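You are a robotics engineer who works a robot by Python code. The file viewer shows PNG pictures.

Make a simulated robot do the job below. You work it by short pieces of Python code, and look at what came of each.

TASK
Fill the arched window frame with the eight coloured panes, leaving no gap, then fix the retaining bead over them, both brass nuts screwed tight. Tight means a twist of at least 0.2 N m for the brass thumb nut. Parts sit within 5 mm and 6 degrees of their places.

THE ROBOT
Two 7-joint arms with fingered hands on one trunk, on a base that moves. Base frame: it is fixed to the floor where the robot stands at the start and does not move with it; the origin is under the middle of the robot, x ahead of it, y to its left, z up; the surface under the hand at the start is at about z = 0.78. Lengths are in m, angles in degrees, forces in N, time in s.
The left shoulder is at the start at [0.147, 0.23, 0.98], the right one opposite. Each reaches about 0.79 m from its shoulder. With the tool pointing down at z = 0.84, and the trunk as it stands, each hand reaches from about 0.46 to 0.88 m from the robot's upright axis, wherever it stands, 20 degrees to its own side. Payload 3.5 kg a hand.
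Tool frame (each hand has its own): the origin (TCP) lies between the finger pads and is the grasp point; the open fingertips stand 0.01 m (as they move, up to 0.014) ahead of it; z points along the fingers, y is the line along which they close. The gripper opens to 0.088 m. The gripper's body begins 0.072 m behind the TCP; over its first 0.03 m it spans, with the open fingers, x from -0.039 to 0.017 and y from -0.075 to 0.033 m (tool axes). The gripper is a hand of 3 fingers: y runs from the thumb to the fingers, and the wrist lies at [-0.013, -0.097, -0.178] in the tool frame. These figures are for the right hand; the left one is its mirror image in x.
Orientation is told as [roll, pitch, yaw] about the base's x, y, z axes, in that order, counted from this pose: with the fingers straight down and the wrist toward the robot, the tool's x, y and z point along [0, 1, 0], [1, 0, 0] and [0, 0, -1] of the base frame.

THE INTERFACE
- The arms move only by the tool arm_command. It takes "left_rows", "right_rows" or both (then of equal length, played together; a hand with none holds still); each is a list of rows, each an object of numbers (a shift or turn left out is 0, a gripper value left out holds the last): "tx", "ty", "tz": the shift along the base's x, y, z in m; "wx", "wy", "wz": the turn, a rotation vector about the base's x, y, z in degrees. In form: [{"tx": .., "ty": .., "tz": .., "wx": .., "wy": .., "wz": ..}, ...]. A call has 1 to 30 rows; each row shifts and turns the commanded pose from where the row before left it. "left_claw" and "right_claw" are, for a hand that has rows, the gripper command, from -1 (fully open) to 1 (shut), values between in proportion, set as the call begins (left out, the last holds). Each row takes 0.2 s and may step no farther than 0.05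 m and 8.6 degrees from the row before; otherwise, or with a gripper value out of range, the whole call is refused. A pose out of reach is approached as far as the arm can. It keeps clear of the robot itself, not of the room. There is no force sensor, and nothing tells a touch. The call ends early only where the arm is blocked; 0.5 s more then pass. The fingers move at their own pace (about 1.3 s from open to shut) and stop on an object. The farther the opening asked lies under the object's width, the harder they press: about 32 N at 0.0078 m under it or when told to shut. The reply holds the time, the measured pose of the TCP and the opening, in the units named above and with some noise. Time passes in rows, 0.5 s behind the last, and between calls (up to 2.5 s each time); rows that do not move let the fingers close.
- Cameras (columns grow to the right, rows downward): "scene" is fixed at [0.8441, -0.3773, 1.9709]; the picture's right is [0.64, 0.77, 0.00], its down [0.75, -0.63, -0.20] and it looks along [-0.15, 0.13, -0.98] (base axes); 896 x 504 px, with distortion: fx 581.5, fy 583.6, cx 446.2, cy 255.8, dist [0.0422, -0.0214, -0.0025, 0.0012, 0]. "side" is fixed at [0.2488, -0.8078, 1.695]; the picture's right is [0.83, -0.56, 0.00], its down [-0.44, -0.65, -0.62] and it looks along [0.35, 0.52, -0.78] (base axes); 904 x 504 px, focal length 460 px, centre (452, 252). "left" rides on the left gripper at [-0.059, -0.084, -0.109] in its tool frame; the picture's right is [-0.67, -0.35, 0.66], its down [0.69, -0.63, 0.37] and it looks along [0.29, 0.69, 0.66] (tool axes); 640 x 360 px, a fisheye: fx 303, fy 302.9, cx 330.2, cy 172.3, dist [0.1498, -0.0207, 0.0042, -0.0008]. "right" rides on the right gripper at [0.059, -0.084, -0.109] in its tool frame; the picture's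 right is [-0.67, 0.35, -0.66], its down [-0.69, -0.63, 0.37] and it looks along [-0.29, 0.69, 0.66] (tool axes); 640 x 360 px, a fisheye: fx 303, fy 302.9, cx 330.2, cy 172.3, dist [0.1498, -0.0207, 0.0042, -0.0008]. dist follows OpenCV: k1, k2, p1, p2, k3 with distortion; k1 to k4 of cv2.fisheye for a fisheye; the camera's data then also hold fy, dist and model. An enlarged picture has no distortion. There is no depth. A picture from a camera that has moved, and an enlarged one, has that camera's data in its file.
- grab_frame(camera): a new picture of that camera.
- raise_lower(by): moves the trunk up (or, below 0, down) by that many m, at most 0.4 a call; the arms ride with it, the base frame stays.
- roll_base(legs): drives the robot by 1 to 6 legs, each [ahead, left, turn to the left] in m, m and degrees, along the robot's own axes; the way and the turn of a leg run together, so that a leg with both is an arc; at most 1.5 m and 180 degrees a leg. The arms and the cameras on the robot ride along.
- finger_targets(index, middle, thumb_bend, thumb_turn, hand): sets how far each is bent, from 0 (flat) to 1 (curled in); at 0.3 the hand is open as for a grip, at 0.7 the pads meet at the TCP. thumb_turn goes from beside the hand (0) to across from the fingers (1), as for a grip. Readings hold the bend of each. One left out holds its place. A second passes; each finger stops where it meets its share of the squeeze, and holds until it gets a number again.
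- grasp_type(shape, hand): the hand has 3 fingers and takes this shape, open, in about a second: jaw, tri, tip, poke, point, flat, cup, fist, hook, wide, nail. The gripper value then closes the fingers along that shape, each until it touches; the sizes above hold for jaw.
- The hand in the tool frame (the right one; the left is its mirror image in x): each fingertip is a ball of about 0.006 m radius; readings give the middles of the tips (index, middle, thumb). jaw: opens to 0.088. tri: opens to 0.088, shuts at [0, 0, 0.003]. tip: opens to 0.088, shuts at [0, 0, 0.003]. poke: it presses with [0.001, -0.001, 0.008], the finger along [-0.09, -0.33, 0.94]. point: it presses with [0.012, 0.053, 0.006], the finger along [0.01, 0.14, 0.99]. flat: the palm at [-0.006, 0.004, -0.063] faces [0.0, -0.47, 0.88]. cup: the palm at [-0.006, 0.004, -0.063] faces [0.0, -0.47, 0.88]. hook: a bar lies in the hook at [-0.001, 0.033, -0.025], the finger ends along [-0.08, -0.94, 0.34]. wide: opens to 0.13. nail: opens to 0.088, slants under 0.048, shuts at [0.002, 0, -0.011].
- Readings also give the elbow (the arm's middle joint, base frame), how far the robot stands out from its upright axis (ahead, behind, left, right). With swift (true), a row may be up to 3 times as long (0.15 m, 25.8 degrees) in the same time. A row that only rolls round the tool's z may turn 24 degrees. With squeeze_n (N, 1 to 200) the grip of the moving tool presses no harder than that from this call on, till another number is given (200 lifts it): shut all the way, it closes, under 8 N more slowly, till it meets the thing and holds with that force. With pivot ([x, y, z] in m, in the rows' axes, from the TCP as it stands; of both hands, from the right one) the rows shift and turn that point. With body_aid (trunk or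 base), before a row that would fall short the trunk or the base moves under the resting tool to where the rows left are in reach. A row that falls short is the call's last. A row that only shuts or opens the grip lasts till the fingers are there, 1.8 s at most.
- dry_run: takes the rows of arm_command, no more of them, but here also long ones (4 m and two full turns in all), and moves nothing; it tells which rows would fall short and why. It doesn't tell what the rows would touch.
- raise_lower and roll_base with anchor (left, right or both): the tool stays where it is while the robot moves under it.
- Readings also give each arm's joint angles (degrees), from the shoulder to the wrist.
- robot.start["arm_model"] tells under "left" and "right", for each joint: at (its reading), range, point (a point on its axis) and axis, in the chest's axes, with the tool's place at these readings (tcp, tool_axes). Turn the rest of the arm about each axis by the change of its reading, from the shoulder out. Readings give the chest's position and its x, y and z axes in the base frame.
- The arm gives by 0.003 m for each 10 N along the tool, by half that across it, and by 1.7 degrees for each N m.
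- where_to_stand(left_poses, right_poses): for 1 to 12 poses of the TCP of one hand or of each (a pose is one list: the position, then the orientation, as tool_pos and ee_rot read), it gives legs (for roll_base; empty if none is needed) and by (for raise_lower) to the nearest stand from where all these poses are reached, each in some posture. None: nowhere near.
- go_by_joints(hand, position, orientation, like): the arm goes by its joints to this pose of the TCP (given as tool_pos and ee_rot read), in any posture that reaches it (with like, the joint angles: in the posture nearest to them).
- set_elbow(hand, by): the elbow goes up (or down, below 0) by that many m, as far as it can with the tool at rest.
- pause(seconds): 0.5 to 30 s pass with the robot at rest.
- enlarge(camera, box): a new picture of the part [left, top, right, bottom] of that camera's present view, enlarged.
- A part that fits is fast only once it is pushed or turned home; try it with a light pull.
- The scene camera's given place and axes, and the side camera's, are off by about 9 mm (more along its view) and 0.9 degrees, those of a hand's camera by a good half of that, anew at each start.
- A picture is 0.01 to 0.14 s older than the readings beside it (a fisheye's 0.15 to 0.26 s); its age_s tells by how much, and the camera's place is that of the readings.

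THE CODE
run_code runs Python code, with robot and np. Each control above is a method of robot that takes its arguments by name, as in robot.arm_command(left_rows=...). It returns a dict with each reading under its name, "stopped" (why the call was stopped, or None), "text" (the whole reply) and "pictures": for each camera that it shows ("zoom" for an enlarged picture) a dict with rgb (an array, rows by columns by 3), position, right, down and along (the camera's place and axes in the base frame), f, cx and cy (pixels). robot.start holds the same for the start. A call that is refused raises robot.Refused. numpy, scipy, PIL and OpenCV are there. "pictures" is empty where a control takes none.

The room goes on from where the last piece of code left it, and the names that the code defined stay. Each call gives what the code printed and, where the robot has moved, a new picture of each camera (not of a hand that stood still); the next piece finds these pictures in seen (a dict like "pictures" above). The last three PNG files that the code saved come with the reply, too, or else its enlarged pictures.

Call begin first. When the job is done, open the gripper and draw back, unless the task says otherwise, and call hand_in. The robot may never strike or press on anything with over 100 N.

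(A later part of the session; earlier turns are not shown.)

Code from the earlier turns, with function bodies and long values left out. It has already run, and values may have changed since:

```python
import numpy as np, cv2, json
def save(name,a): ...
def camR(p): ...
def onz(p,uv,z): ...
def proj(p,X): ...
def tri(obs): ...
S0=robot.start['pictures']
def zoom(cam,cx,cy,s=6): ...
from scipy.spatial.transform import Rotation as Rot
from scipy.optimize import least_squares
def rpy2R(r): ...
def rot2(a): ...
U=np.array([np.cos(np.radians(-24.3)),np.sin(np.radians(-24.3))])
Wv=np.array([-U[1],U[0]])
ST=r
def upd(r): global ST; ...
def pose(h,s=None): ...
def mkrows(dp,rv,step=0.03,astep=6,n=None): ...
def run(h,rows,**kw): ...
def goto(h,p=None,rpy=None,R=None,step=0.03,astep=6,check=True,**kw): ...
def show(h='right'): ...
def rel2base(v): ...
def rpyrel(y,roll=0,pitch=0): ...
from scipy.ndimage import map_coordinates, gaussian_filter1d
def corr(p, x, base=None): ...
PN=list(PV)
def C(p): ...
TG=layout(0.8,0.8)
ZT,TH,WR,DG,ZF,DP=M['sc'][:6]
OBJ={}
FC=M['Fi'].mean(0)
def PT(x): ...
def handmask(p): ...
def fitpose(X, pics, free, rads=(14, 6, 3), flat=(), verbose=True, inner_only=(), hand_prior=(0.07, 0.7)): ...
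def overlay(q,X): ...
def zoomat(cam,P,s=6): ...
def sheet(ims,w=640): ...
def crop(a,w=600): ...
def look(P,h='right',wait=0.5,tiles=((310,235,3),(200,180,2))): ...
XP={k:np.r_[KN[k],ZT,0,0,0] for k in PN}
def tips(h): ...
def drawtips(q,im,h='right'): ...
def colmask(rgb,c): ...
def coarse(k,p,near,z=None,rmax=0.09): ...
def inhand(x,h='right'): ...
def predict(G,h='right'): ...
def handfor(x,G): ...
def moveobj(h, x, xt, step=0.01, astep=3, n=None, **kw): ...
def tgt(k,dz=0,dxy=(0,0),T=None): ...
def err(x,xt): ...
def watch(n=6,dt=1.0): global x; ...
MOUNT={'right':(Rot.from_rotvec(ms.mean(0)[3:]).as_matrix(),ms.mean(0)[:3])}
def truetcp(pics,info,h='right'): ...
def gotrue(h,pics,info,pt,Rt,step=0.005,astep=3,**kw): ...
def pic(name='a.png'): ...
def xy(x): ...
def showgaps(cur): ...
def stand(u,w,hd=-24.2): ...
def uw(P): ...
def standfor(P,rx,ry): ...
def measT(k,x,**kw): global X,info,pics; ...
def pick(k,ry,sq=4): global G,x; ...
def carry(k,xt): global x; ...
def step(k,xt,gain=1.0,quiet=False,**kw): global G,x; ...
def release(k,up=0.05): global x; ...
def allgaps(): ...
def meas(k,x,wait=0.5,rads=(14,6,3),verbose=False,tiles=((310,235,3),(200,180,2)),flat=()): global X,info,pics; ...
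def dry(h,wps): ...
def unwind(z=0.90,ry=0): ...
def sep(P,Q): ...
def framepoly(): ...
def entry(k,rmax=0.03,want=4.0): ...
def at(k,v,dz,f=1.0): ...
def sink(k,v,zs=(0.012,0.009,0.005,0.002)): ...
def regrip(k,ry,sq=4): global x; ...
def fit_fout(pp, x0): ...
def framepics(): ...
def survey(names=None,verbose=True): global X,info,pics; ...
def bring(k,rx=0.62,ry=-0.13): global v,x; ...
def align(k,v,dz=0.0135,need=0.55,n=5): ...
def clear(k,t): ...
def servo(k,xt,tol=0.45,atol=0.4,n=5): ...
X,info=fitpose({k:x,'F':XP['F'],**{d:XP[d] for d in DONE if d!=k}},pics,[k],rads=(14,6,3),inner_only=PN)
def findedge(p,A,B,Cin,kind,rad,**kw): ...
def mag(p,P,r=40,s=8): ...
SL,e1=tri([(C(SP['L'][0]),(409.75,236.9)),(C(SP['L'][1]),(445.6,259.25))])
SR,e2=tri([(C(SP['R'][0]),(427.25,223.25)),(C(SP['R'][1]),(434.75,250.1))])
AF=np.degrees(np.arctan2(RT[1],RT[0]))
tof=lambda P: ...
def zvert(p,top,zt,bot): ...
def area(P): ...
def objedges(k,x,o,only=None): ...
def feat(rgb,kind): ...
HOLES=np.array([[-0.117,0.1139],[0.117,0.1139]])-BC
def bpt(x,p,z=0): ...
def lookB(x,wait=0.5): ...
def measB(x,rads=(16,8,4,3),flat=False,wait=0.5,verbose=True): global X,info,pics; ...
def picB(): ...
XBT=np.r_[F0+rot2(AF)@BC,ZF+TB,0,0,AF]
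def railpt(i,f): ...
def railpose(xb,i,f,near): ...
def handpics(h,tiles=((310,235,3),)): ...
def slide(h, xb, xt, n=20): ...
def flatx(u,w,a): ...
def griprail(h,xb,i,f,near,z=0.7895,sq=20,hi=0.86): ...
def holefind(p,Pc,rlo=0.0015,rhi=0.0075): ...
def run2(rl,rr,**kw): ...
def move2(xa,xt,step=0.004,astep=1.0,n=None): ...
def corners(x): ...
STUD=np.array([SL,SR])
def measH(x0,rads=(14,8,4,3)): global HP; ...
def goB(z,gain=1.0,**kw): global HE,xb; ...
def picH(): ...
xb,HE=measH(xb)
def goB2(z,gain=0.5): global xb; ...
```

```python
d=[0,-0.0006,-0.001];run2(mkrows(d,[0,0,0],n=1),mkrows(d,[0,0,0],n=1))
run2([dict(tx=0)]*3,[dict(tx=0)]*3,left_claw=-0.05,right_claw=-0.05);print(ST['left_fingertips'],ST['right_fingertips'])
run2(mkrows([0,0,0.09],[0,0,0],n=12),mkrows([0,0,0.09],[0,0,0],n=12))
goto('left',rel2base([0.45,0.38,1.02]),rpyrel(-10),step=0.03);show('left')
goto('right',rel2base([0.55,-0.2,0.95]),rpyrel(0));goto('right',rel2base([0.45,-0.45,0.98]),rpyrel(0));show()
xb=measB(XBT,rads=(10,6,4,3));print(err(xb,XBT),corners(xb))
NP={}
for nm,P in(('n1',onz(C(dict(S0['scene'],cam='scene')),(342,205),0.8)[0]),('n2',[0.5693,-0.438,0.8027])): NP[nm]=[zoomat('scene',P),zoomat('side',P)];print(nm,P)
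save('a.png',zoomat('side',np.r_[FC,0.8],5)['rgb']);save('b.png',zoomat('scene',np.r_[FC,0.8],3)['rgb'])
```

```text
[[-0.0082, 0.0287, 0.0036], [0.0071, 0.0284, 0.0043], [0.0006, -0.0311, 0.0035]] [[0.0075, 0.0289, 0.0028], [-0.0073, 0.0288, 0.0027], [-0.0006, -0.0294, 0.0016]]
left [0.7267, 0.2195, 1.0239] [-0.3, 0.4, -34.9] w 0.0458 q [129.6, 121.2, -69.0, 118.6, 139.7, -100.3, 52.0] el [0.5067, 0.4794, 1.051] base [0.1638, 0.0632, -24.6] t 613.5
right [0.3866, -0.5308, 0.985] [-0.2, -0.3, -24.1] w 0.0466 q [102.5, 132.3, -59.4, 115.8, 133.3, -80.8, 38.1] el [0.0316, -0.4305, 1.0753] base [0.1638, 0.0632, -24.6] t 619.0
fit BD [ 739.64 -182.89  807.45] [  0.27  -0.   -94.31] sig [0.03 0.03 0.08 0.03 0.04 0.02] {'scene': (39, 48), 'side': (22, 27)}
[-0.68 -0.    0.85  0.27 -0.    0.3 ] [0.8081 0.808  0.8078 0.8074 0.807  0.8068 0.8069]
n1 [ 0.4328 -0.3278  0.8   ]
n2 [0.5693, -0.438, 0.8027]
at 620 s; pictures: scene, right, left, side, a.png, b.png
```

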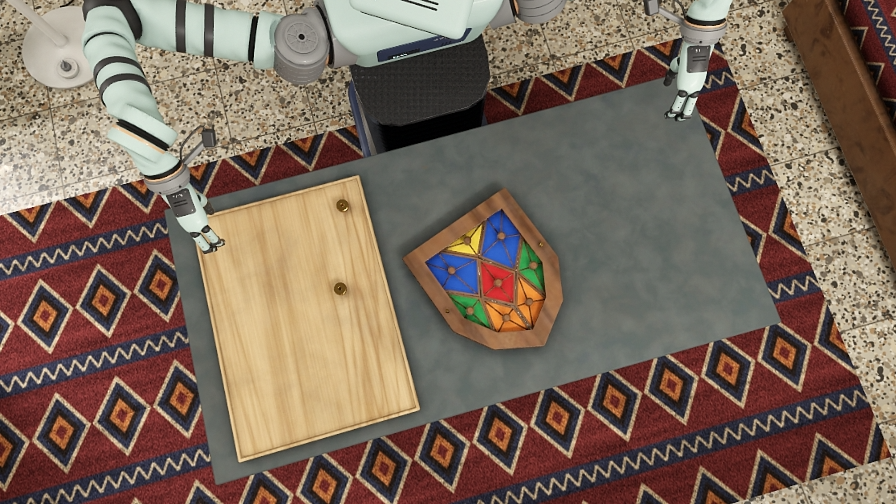

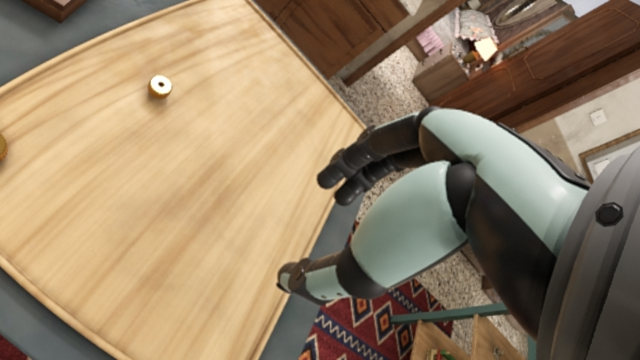

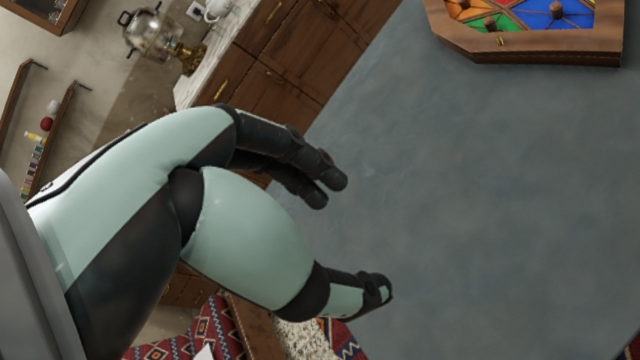

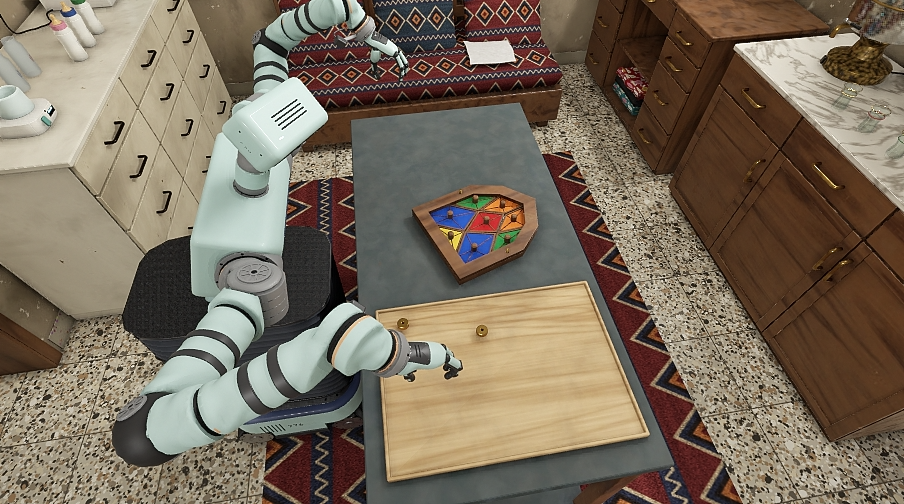

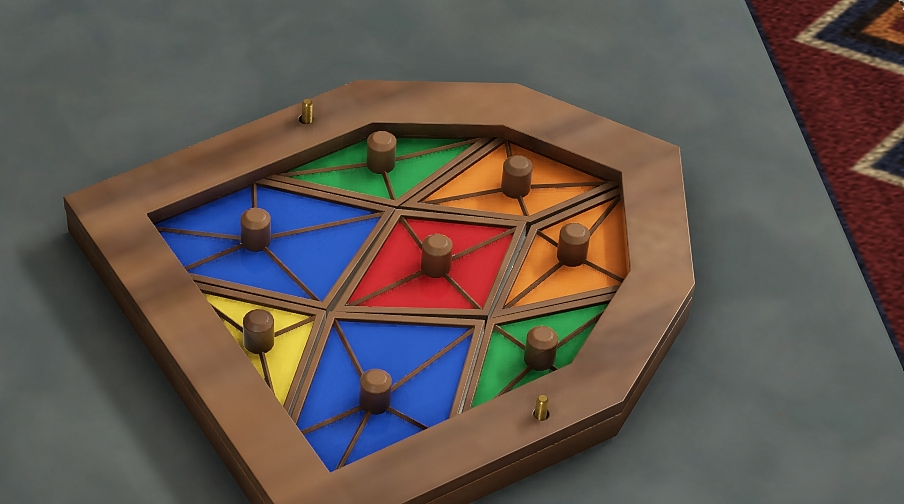

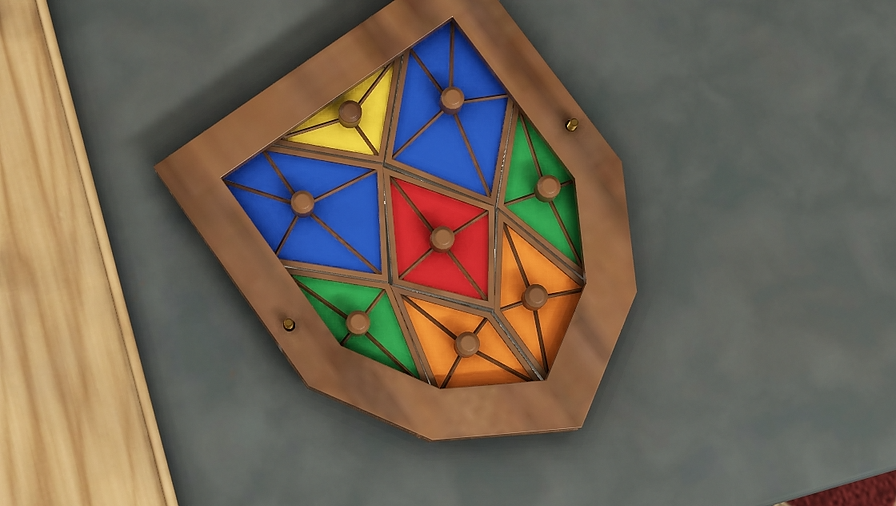

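```python
NUT={}
for nm,P in(('n1',[0.433,-0.3285,0.8027]),('n2',[0.5693,-0.438,0.8027])):
    f=[holefind(p,P) for p in NP[nm]];print(f)
    T_,e=tri([(C(p),proj(C(p),a[0])[0]) for p,a in zip(NP[nm],f)]);print(T_,e);NUT[nm]=T_
standfor(NUT['n2'],0.58,-0.2)
upd(robot.go_by_joints(hand='right',position=[float(NUT['n2'][0]-0.01),float(NUT['n2'][1]),0.92],orientation=[0,0,-24],like=[110,70,-70,110,100,-90,90]));show()
run('right',[dict(tx=0)],right_claw=0.0)
goto('right',np.r_[NUT['n2'][:2]-0.06*U-0.02*Wv,0.83],[0,0,-24],step=0.015);show()
upd(robot.pause(seconds=0.6))
q=dict(robot.grab_frame(camera='right')['pictures']['right'],cam='right');u=proj(C(q),NUT['n2']-[0,0,0.006])[0];print(u)
a=zoom('right',u[0],u[1],6)
def mag(p,P,r=40,s=8):
    u=np.round(proj(C(p),P)[0]).astype(int);a=p['rgb'][max(0,u[1]-r):u[1]+r,max(0,u[0]-r):u[0]+r]
    return cv2.resize(a,(2*r*s,2*r*s),interpolation=cv2.INTER_CUBIC)
def circ(q,im,c,r,col=(0,255,255),ax=None):
    t=np.linspace(0,2*np.pi,60);R=np.eye(3) if ax is None else ax
    u=proj(q,np.array(c)+np.c_[r*np.cos(t),r*np.sin(t),0*t]@R.T);cv2.polylines(im,[np.round(u*16).astype(np.int32)],True,col,1,cv2.LINE_AA,4);return im
im=a['rgb'].copy()
for dz in(0,0.012,0.0165):circ(C(a),im,NUT['n2']-[0,0,dz],0.0125)
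save('a.png',np.hstack([a['rgb'],im]));save('b.png',np.hstack([mag(p,NUT['n2']-[0,0,0.006],60,5) for p in NP['n2']]))
```

```text
[(array([ 0.4337, -0.3279,  0.8027]), 3.35, 48), (array([ 0.4337, -0.3281,  0.8027]), 3.34, 48)]
[ 0.4337 -0.328   0.8026] [3.114346113571876e-05, 3.394830161026198e-05]
[(array([ 0.5694, -0.438 ,  0.8027]), 3.4, 48), (array([ 0.5694, -0.4382,  0.8027]), 3.37, 48)]
[ 0.5694 -0.438   0.8026] [3.8265263512832764e-05, 2.915455322297208e-05]
right [0.559, -0.4379, 0.9192] [0.1, 0.1, -24.0] w 0.0466 q [114.5, 81.4, -67.4, 118.2, 106.6, -96.7, 94.6] el [0.2394, -0.5759, 1.0498] base [0.1243, -0.0178, -24.5] t 624.0
right [0.5066, -0.4326, 0.8325] [-0.3, -0.1, -24.1] w 0.0432 q [102.4, 88.8, -69.6, 134.7, 91.3, -88.1, 101.8] el [0.1959, -0.5859, 1.0239] base [0.1244, -0.0178, -24.5] t 626.7
[297.9031 154.338 ]
at 627 s; pictures: scene, right, left, side, a.png, b.png
```

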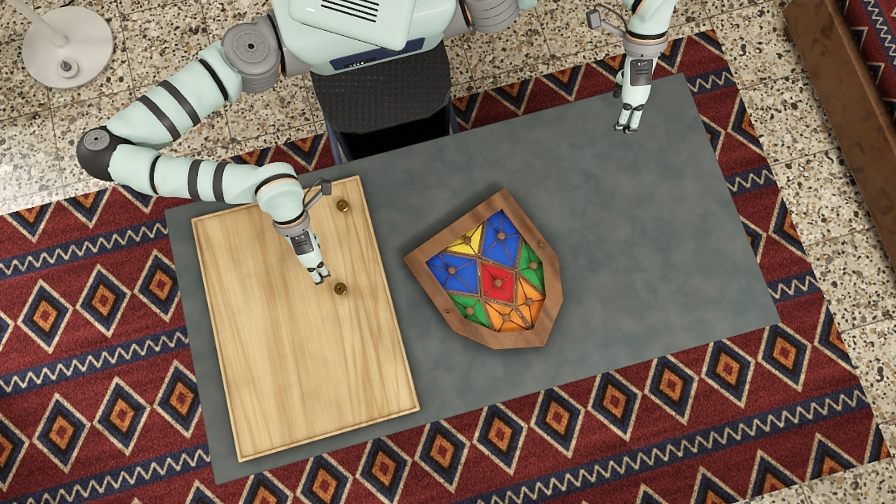

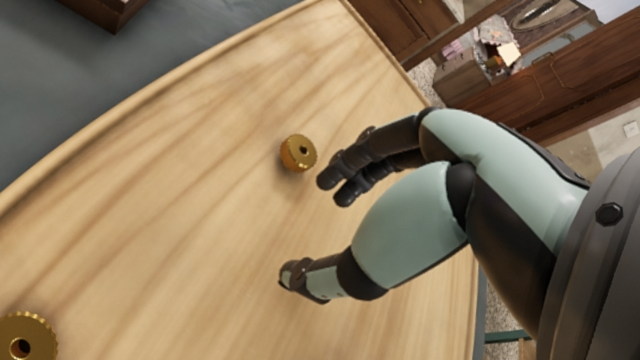

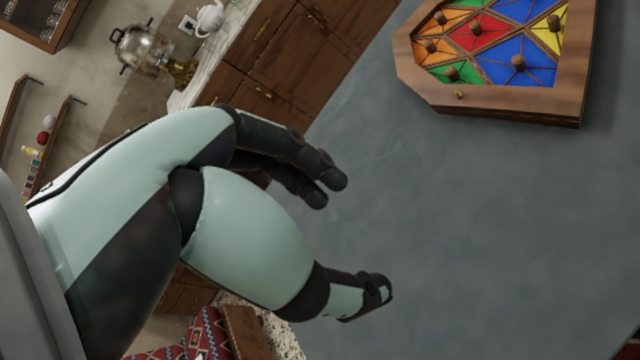

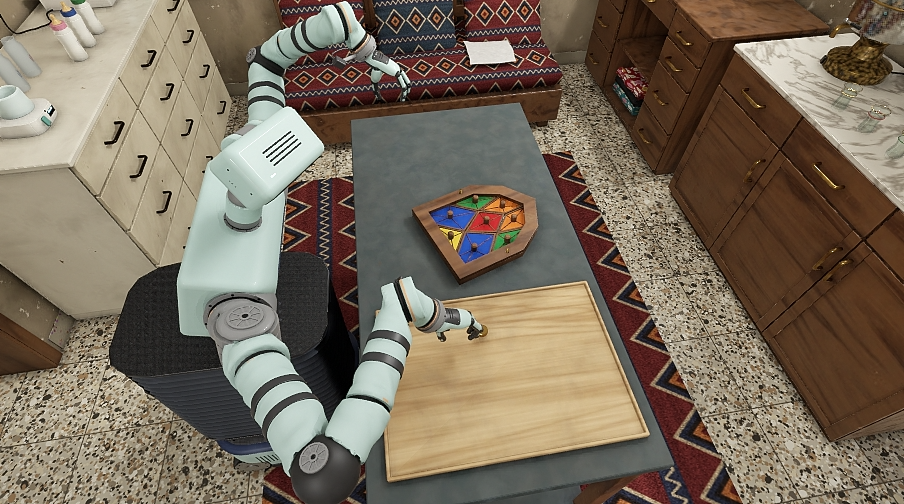

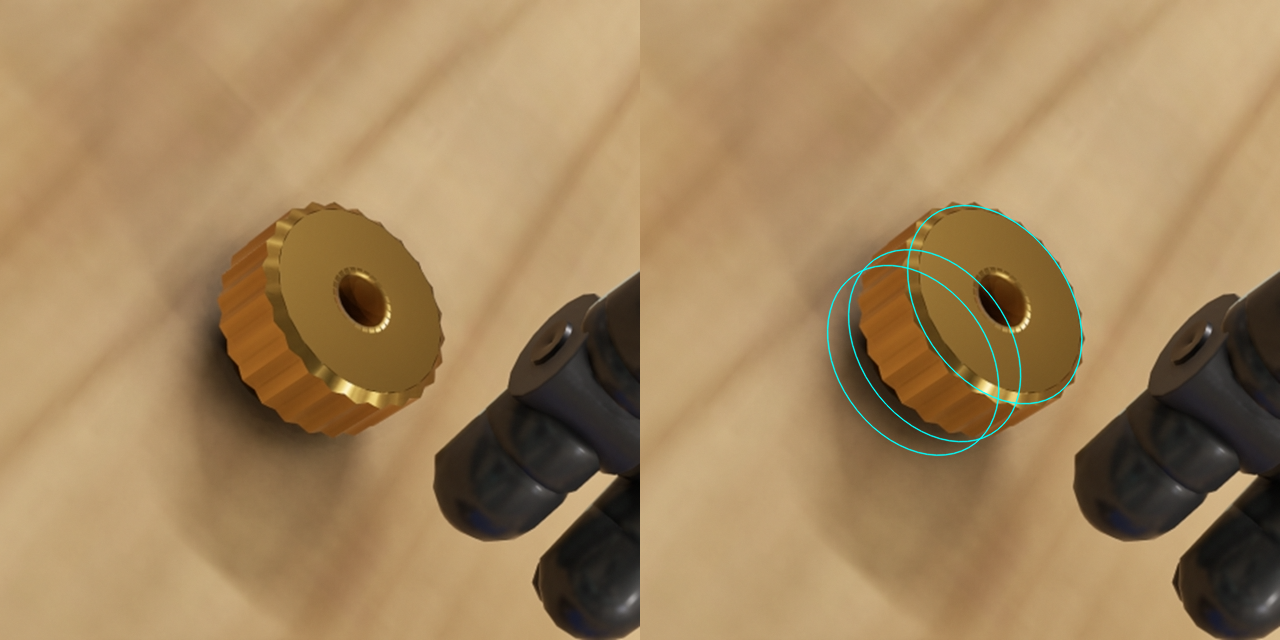

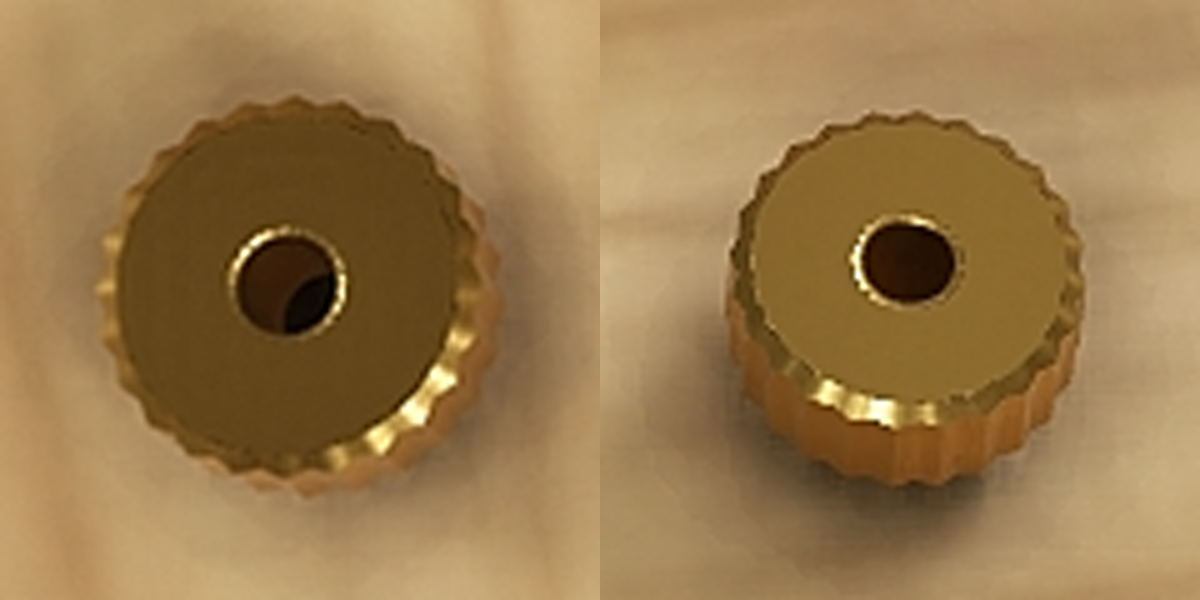

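```python
src=r'''
def nutedges(q,x,circles,rad):
    R,t=PT(x);L=q['rgb'].astype(np.float32);L=0.5*(L[...,0]+L[...,1]);out=[];H,W=L.shape
    a=np.linspace(0,2*np.pi,72,endpoint=False);d=np.c_[np.cos(a),np.sin(a),0*a]
    for r,z,sign in circles:
        Pl=d*r+[0,0,z];u=proj(q,Pl@R.T+t);u2=proj(q,(d*(r+0.0005)+[0,0,z])@R.T+t)
        tn=np.roll(u,-1,0)-np.roll(u,1,0);n=np.c_[tn[:,1],-tn[:,0]];n/=np.linalg.norm(n,axis=1,keepdims=True);n*=np.sign(np.sum(n*(u2-u),1))[:,None]
        px=q['f']/((t-q['position'])@q['along'])/1000;rp=max(2.0,rad*px)
        o=np.arange(-rp-2,rp+2.01,0.25);g=u[:,None]+o[None,:,None]*n[:,None]
        pr=map_coordinates(L,[g[...,1],g[...,0]],order=1,mode='nearest');dd=gaussian_filter1d(pr,3,axis=1,order=1)*4
        dd=np.abs(dd) if sign==0 else dd*sign;dd[:,:8]=0;dd[:,-8:]=0;j=dd.argmax(1);ok=(dd.max(1)>5)&(j>8)&(j<len(o)-9)&(u[:,0]>5)&(u[:,0]<W-5)&(u[:,1]>5)&(u[:,1]<H-5)
        out.append((Pl[ok],(u+o[j][:,None]*n)[ok],n[ok],px))
    return out
def brass(rgb):
    a=rgb.astype(np.float32);R,G,B=a[...,0],a[...,1],a[...,2];return (G>0.66*R)&(B<0.62*G)&(R>45)&(G<1.0*R)
def drawnut(q,im,x,col=(0,255,255)):
    R,t=PT(x)
    for r,z in((0.00335,-0.0005),(0.0116,0),(0.013,-0.0105)): circ(q,im,R@[0,0,z]+t,r,col,R)
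    return im
def looknut(P,wait=0.5):
    if wait:upd(robot.pause(seconds=wait))
    return [zoomat('scene',P),zoomat('side',P),zoom('right',322,228,6),zoom('right',230,190,2)]
def cropat(q,im,P,r,s):
    u=np.round(proj(q,P)[0]).astype(int);im=np.pad(im,((r,r),(r,r),(0,0)));u=np.clip(u,0,[im.shape[1]-2*r,im.shape[0]-2*r]);return cv2.resize(im[u[1]:u[1]+2*r,u[0]:u[0]+2*r],(s,s),interpolation=cv2.INTER_CUBIC)
def picnut(pp,x,cams=None,name='a.png',draw=True):
    cams=cams or [C(p) for p in pp]
    ims=[drawnut(q,q['rgb'].copy(),x) if draw else q['rgb'] for q in cams[:3]]
    save(name,np.hstack([cropat(cams[0],ims[0],x[:3],110,560),cropat(cams[1],ims[1],x[:3],110,560),cv2.resize(ims[2],(560,560),interpolation=cv2.INTER_AREA)]))
'''
open('lib11.py','w').write(src);exec(src)
def avgpose(h='right'):
    # tool pose from the reading and from the hand camera's own reading
    q=robot.grab_frame(camera=h)['pictures'][h];Rm,tm=MOUNT[h];R=camR(q).T@Rm.T;p=q['position']-R@tm
    return 0.6*p+0.4*pose(h)[0],R
def gofine(pt,Rt,tol=0.001,n=3,step=0.004):
    for i in range(n):
        p,R=avgpose();e=np.array(pt)-p
        if i and np.abs(e).max()<tol:break
        run('right',mkrows(e*(1 if i==0 else 0.7),Rot.from_matrix(Rt@R.T).as_rotvec(degrees=True)*(1 if i==0 else 0.5),step,2))
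    return avgpose()[0]-pt
nm='n2';P=NUT[nm];Rg=rpy2R(rpyrel(10))
goto('right',np.r_[P[:2],0.835],R=Rg,step=0.015,right_claw=0.0)
gofine(np.r_[P[:2],0.82],Rg,n=1)
pp=looknut(P);f=holefind(pp[0],P),holefind(pp[2],P);print(f)
print(gofine(np.r_[P[:2],0.8003],Rg));print(tips('right'))
pp=looknut(P);picnut(pp,np.r_[P,0,0,0])
```

```text
(None, (array([ 0.5684, -0.4371,  0.8026]), 3.33, 48))
[ 0.0002  0.0002 -0.0004]
[[ 0.5998 -0.4371  0.7972]
 [ 0.5958 -0.4515  0.7967]
 [ 0.5438 -0.4307  0.7965]]
at 633 s; pictures: scene, right, side, a.png
```

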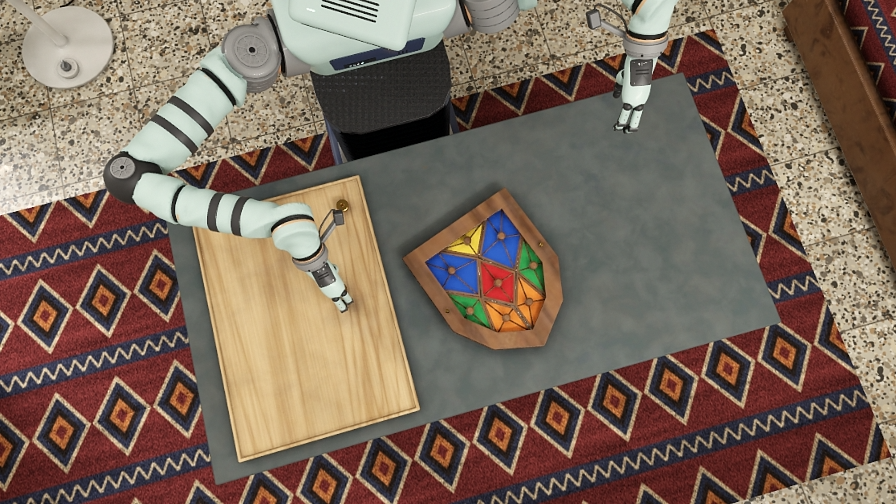

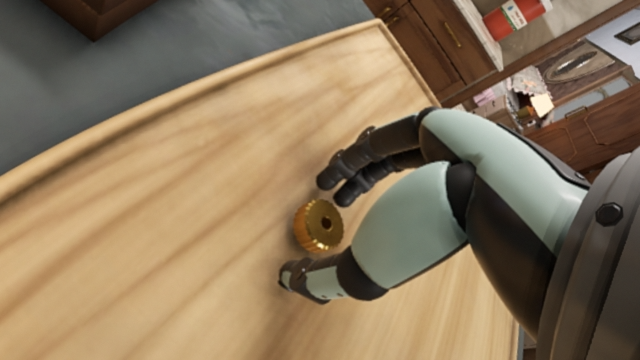

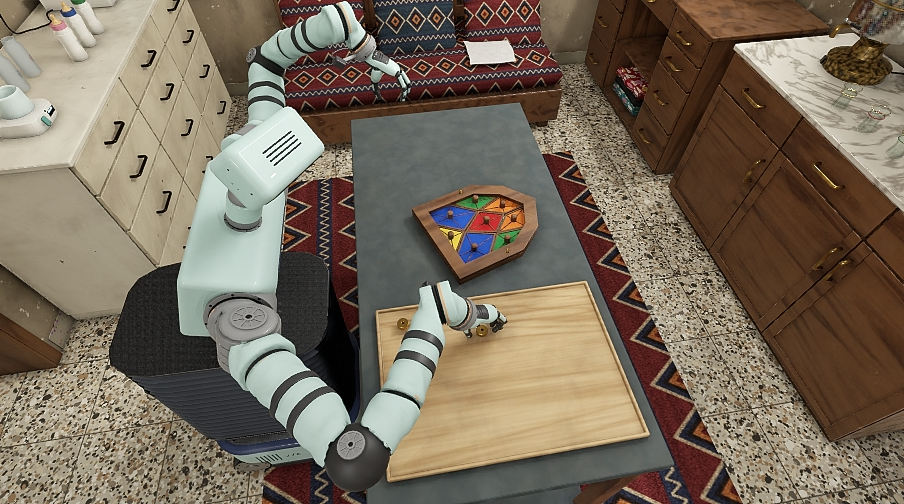

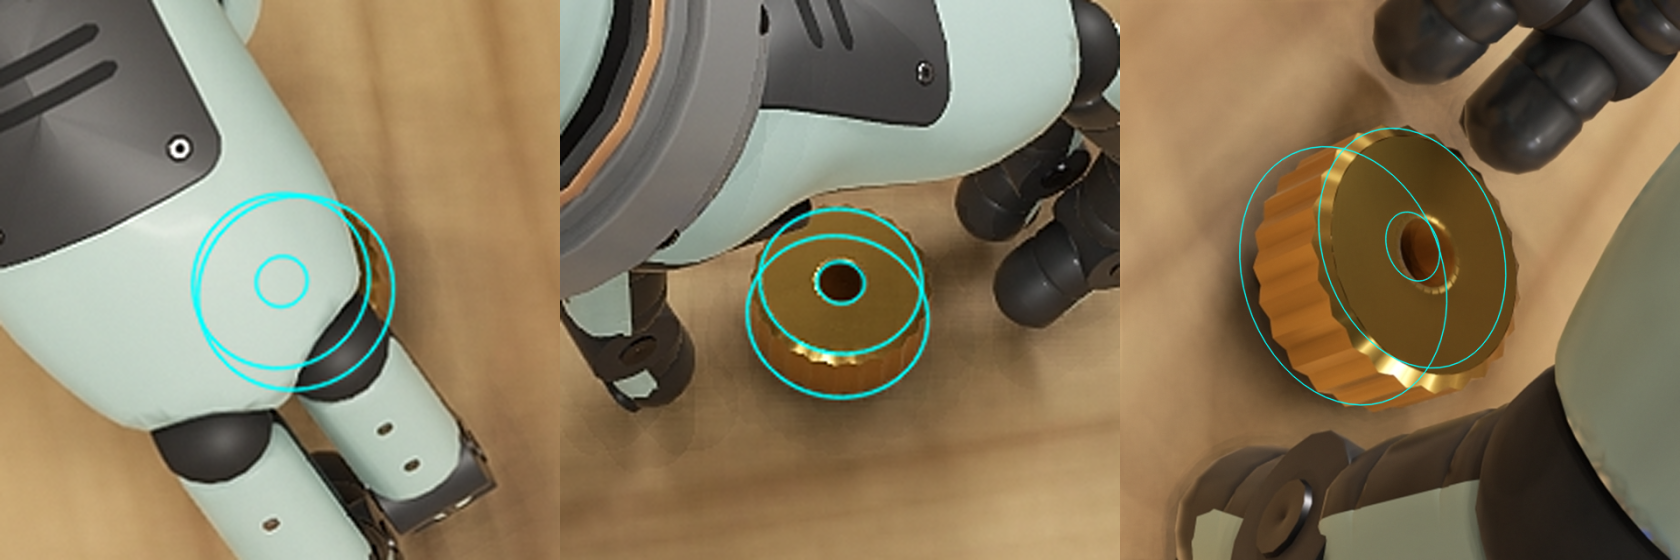

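```python
ppA=pp
run('right',[dict(tx=0)]*5,right_claw=1,squeeze_n=5);print(ST['right_fingertips'],ST['right_gripper_width'])
ppB=looknut(P)
run('right',mkrows([0,0,0.024],[0,0,0],0.006));print(ST['right_fingertips'],ST['right_gripper_width'])
xn=np.r_[P+[0,0,0.024],0,0,0];pp=looknut(xn[:3]);picnut(pp,xn,draw=False);picnut(ppB,np.r_[P,0,0,0],name='b.png',draw=False)
```

```text
[[0.0071, 0.0141, 0.0034], [-0.0074, 0.0139, 0.0033], [-0.0006, -0.0176, 0.0024]] 0.0162
[[0.0071, 0.0141, 0.0034], [-0.0074, 0.0139, 0.0033], [-0.0006, -0.0176, 0.0024]] 0.0161
at 637 s; pictures: scene, right, side, a.png, b.png
```

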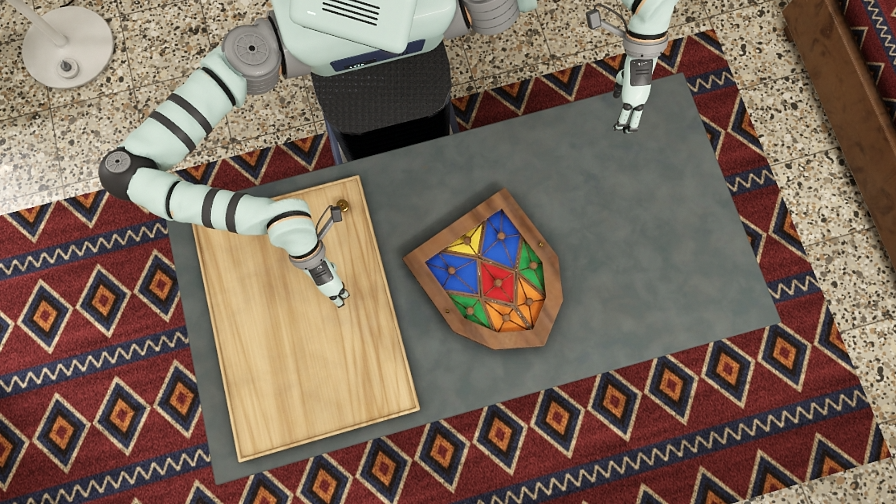

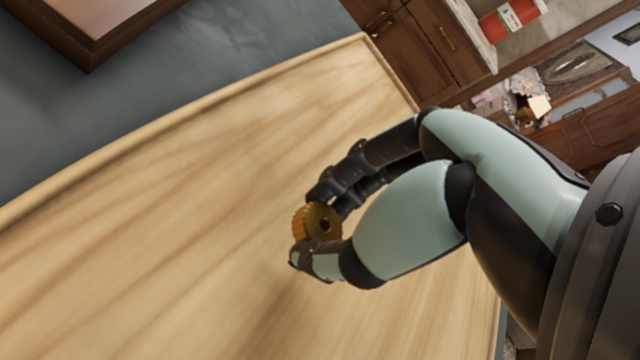

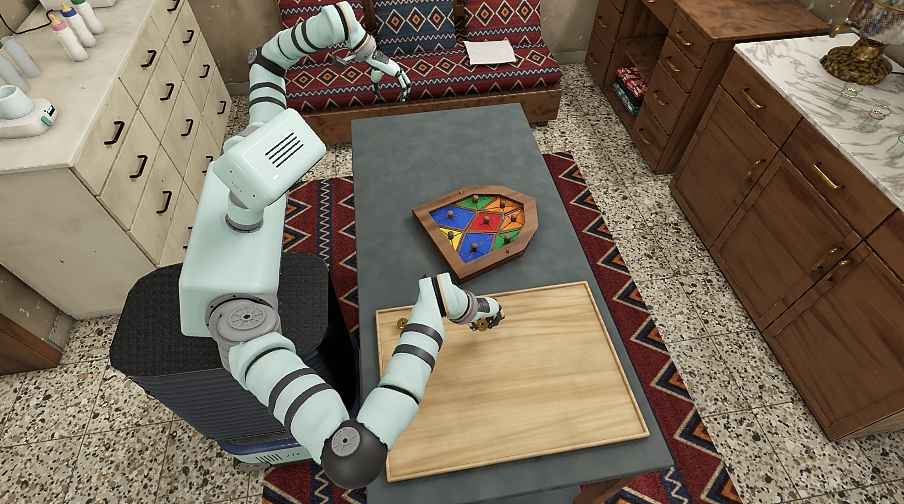

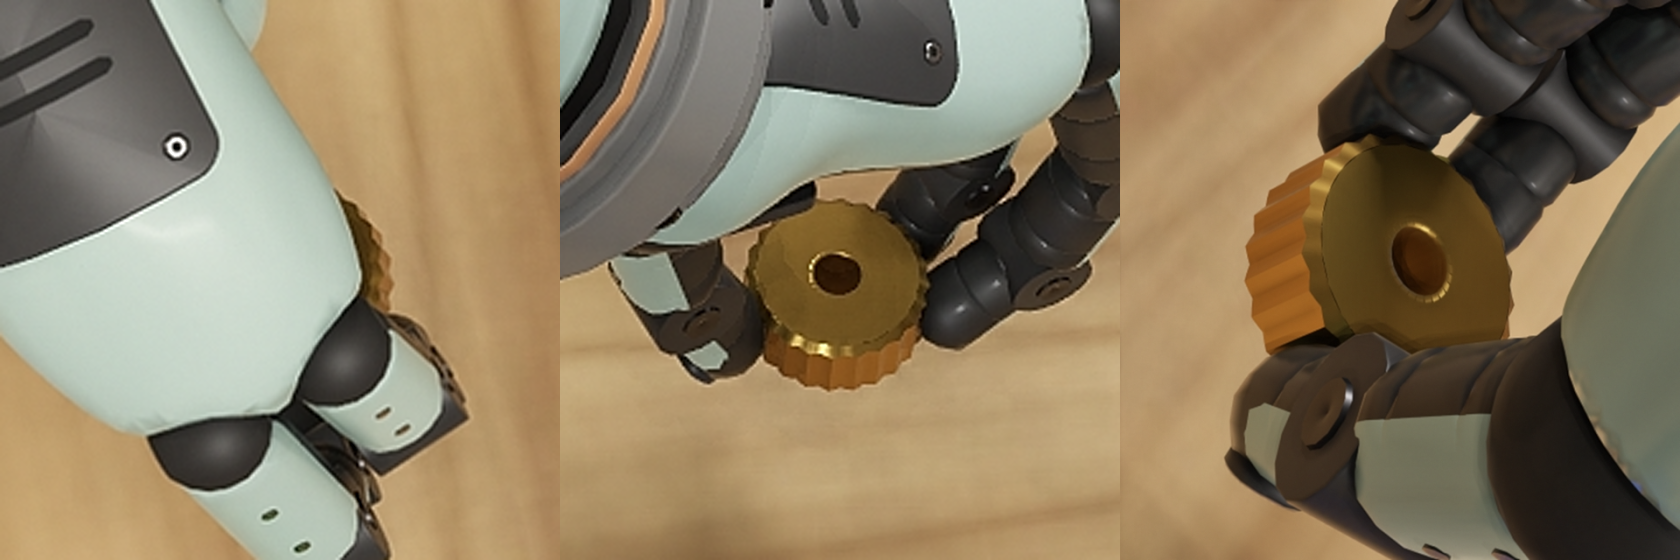

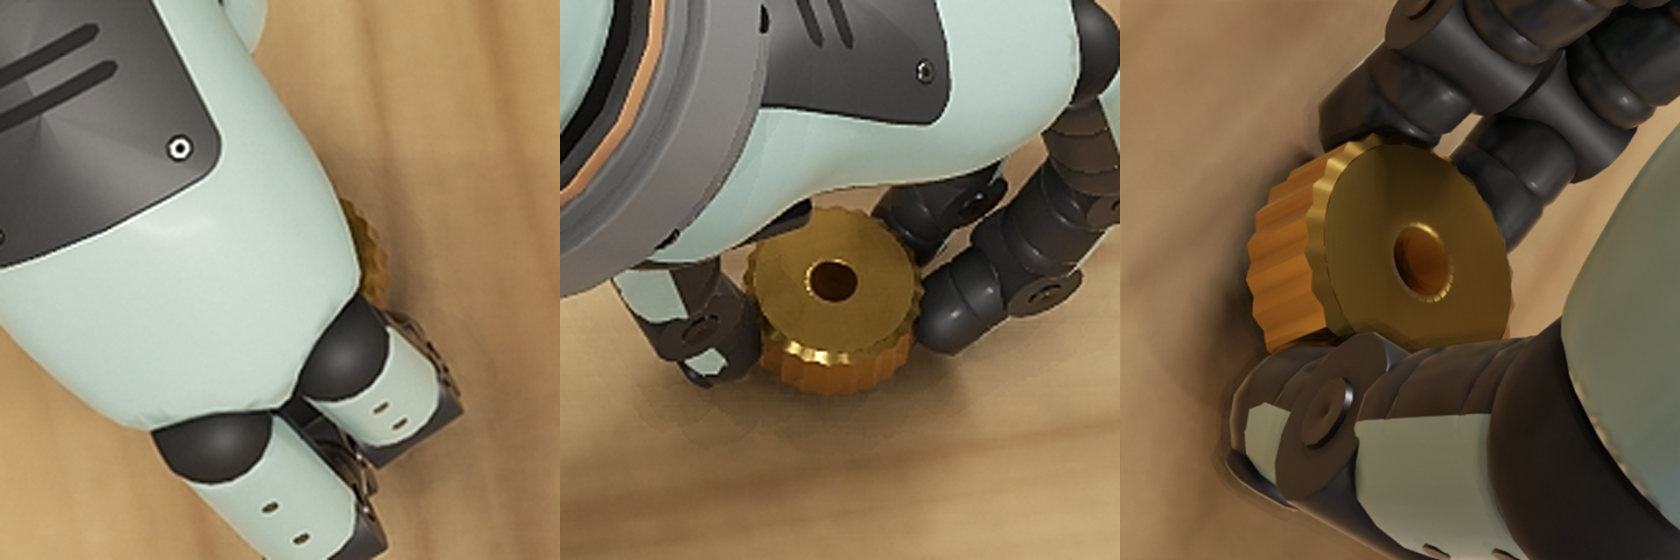

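```python
src=r'''
NC=[(0.00335,-0.0006,1),(0.0116,0,0)]
def fitnut(cams,x0,rads=(1.5,0.8,0.5,0.4),free_r=False,fixtilt=False,verbose=True):
    x=np.array(x0,float);nc=list(NC)
    for it,rad in enumerate(rads):
        ob=[]
        for ci,q in enumerate(cams):
            bm=cv2.dilate(cv2.morphologyEx(brass(q['rgb']).astype(np.uint8),cv2.MORPH_OPEN,np.ones((3,3),np.uint8)),np.ones((3,3),np.uint8))
            R,t=PT(x)
            for j,(Pl,u,n,px) in enumerate(nutedges(q,x,nc,rad)):
                if it==0 and j==1 and len(rads)>3: continue
                if len(u)==0:continue
                d=Pl*[1,1,0]/np.linalg.norm(Pl[:,:2],axis=1,keepdims=True)
                w=proj(q,(d*(0.0052 if j==0 else 0.0100))@R.T+t).round().astype(int);w=np.clip(w,0,[bm.shape[1]-1,bm.shape[0]-1]);ok=bm[w[:,1],w[:,0]]>0
                if ok.sum()>5: ob.append((ci,j,Pl[ok],u[ok],n[ok],px))
        if not ob: print('no nut');return x,None
        def f(v):
            R,t=PT(np.r_[v[:3]/1000,v[3:5],0]);out=[]
            for ci,j,Pl,u,n,px in ob:
                s=1+(v[5+j] if free_r else 0)/1000/nc[j][0]
                out.append(np.sum((proj(cams[ci],(Pl*[s,s,1])@R.T+t)-u)*n,1)/max(0.3,0.06*px))
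            return np.concatenate(out+[(v[3:5]-x0[3:5])/(0.01 if fixtilt or it==0 else 3),(v[:3]-x0[:3]*1000)/3,v[5:]/1.0])
        s=least_squares(f,np.r_[x[:3]*1000,x[3:5],[0,0] if free_r else []],loss='cauchy',f_scale=max(1,rad*3))
        x=np.r_[s.x[:3]/1000,s.x[3:5],0]
        if free_r: nc=[(c[0]+s.x[5+j]/1000,)+c[1:] for j,c in enumerate(nc)]
    r=np.abs(s.fun);i=0;cnt={}
    for ci,j,Pl,*_ in ob: cnt[(cams[ci]['cam'],j)]=(int((r[i:i+len(Pl)]<2).sum()),len(Pl));i+=len(Pl)
    if verbose:print('nut',np.round(x[:3]*1000,2),np.round(x[3:5],2),cnt,nc if free_r else '')
    return x,cnt
'''
open('lib12.py','w').write(src);exec(src)
x0=np.r_[NUT['n2'],0,0,0]
fitnut([C(p) for p in NP['n2']],x0,free_r=True)
fitnut([C(ppA[1])],x0,free_r=True)
xa,_=fitnut([C(ppA[2])],x0,free_r=False,rads=(2,1.2,0.8,0.5,0.4))
fitnut([C(ppB[2])],xa,rads=(2,1.2,0.8,0.5,0.4))
xc,_=fitnut([C(pp[2])],xa+[0,0,0.024,0,0,0],rads=(2,1.2,0.8,0.5,0.4))
fitnut([C(pp[1])],xc)
save('a.png',np.hstack([drawnut(C(ppA[2]),ppA[2]['rgb'].copy(),xa),drawnut(C(pp[2]),pp[2]['rgb'].copy(),xc)]))
```

```text
nut [ 569.39 -438.03  803.22] [ 2.61 -0.08] {('scene', 0): (72, 72), ('scene', 1): (32, 34), ('side', 0): (65, 72), ('side', 1): (45, 57)} [(np.float64(0.003364705280923058), -0.0006, 1), (np.float64(0.0115629365316375), 0, 0)]
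nut [ 569.59 -437.93  802.72] [ 1.51 -0.94] {('side', 0): (67, 72), ('side', 1): (41, 60)} [(np.float64(0.003323964565322959), -0.0006, 1), (np.float64(0.011579901377003418), 0, 0)]
nut [ 569.05 -439.16  803.25] [ 0.7  -0.79] {('right', 0): (24, 57), ('right', 1): (47, 67)} 
nut [ 567.39 -437.98  804.43] [-0.69  3.93] {('right', 0): (49, 61), ('right', 1): (20, 37)} 
nut [ 568.22 -437.38  829.9 ] [-2.    4.52] {('right', 0): (62, 67), ('right', 1): (19, 39)} 
nut [ 569.45 -437.01  827.24] [-0.12  1.83] {('side', 0): (69, 72), ('side', 1): (40, 55)}
at 637 s; pictures: a.png
```

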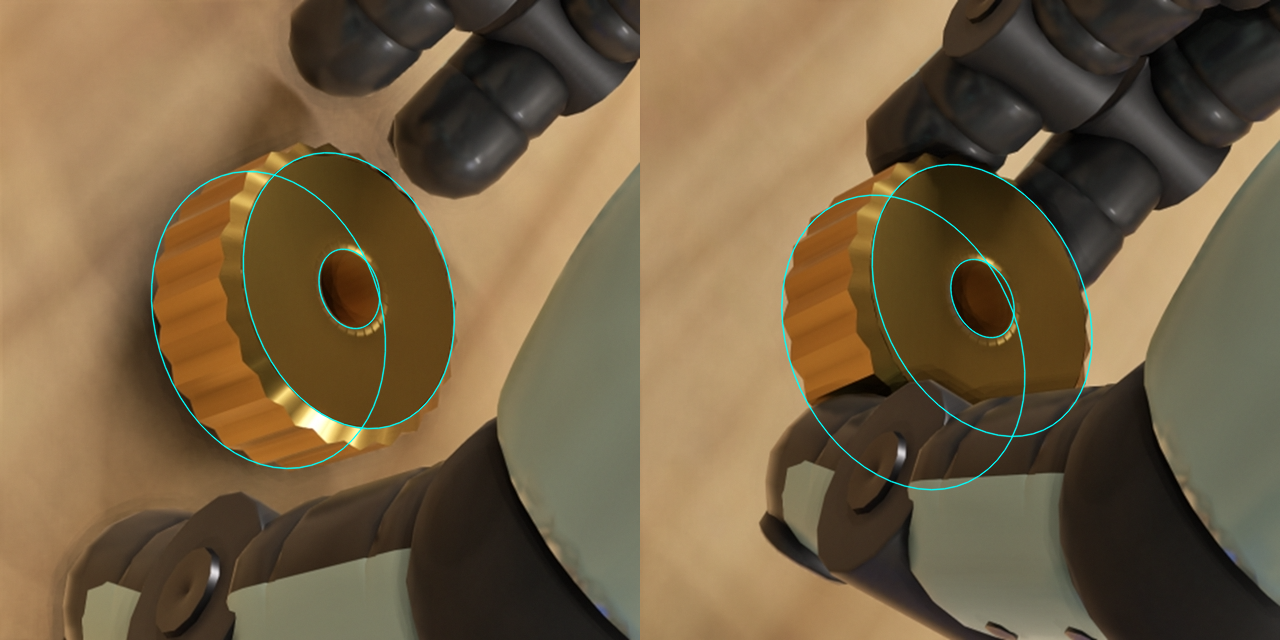

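```python
pics=None
def handview(pp):
    # correct the hand camera's pose from the panes and the bead
    hp=[p for p in pp if p['cam']=='right']
    Xs={d:XP[d] for d in PN}
    X_,inf=fitpose(Xs,hp,[],rads=(10,5,3),verbose=False,inner_only=PN)
    return inf
def measN(x0,wait=0.5,verbose=True,rads=(2,1.2,0.8,0.5,0.4)):
    global pp,ncams,TP,TR
    pp=looknut(x0[:3],wait)+[zoom('right',150,200,2)]
    inf=handview([pp[3],pp[4]]);V=inf['V']['right'] if inf else np.zeros(6)
    ncams=[C(p) if p['cam']!='right' else corr(C(p),V) for p in pp]
    TP,TR=truetcp(pp,dict(V={'right':V}))
    x0=np.array(x0,float);x0[3:]=0
    x,cnt=fitnut(ncams[1:3],x0,rads=rads,fixtilt=True,verbose=False)
    if verbose: print('nut-stud',np.round((x[:3]-STD)*1000,2),'in tool',np.round(TR.T@(x[:3]-TP)*1000,1),cnt,'V',np.round(V,1))
    return x
XP['Y'][:5]=[TG['Y'][0]-0.00068,TG['Y'][1]-0.00012,ZT,0,0]
for n_ in PN: OBJ[n_]=[o for o in OBJ[n_] if o[4] not in('neut','dark')]
p,R=avgpose();GN=R.T@(np.array([0.5692,-0.4372,0.8272])-p);print(GN)
run('right',mkrows([0,0,0.05],[0,0,0],0.01))
STD=SR.copy();standfor(STD,0.62,-0.17);show()
Rg=rpy2R(rpyrel(10))
goto('right',STD+[0,0,0.05]-Rg@GN,R=Rg,step=0.02)
gofine(STD+[0,0,0.024]-Rg@GN,Rg,n=1,step=0.006)
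p,R=avgpose();xn=measN(np.r_[p+R@GN,0,0,0]);picnut(pp,xn,ncams);show()
```

```text
[ 0.     -0.0002 -0.0019]
right [0.6715, -0.2949, 0.8744] [-0.1, 0.2, -14.4] w 0.0161 q [108.7, 82.8, -67.8, 120.5, 99.4, -84.9, 82.7] el [0.3305, -0.4397, 1.0297] base [0.2246, 0.1238, -24.7] t 641.3
nut-stud [ 0.37 -0.74 26.86] in tool [-0.4 -1.  -3.6] {('side', 0): (53, 72), ('side', 1): (51, 66), ('right', 0): (40, 62), ('right', 1): (4, 26)} V [ 0.1  0.   0.1 -0.1 -1.1 -0.9]
right [0.7439, -0.3007, 0.8446] [0.0, -0.3, -15.0] w 0.0161 q [105.6, 70.6, -68.9, 105.4, 92.1, -81.6, 78.1] el [0.392, -0.4255, 1.0023] base [0.2246, 0.1239, -24.7] t 645.1
at 645 s; pictures: scene, right, left, side, a.png
```

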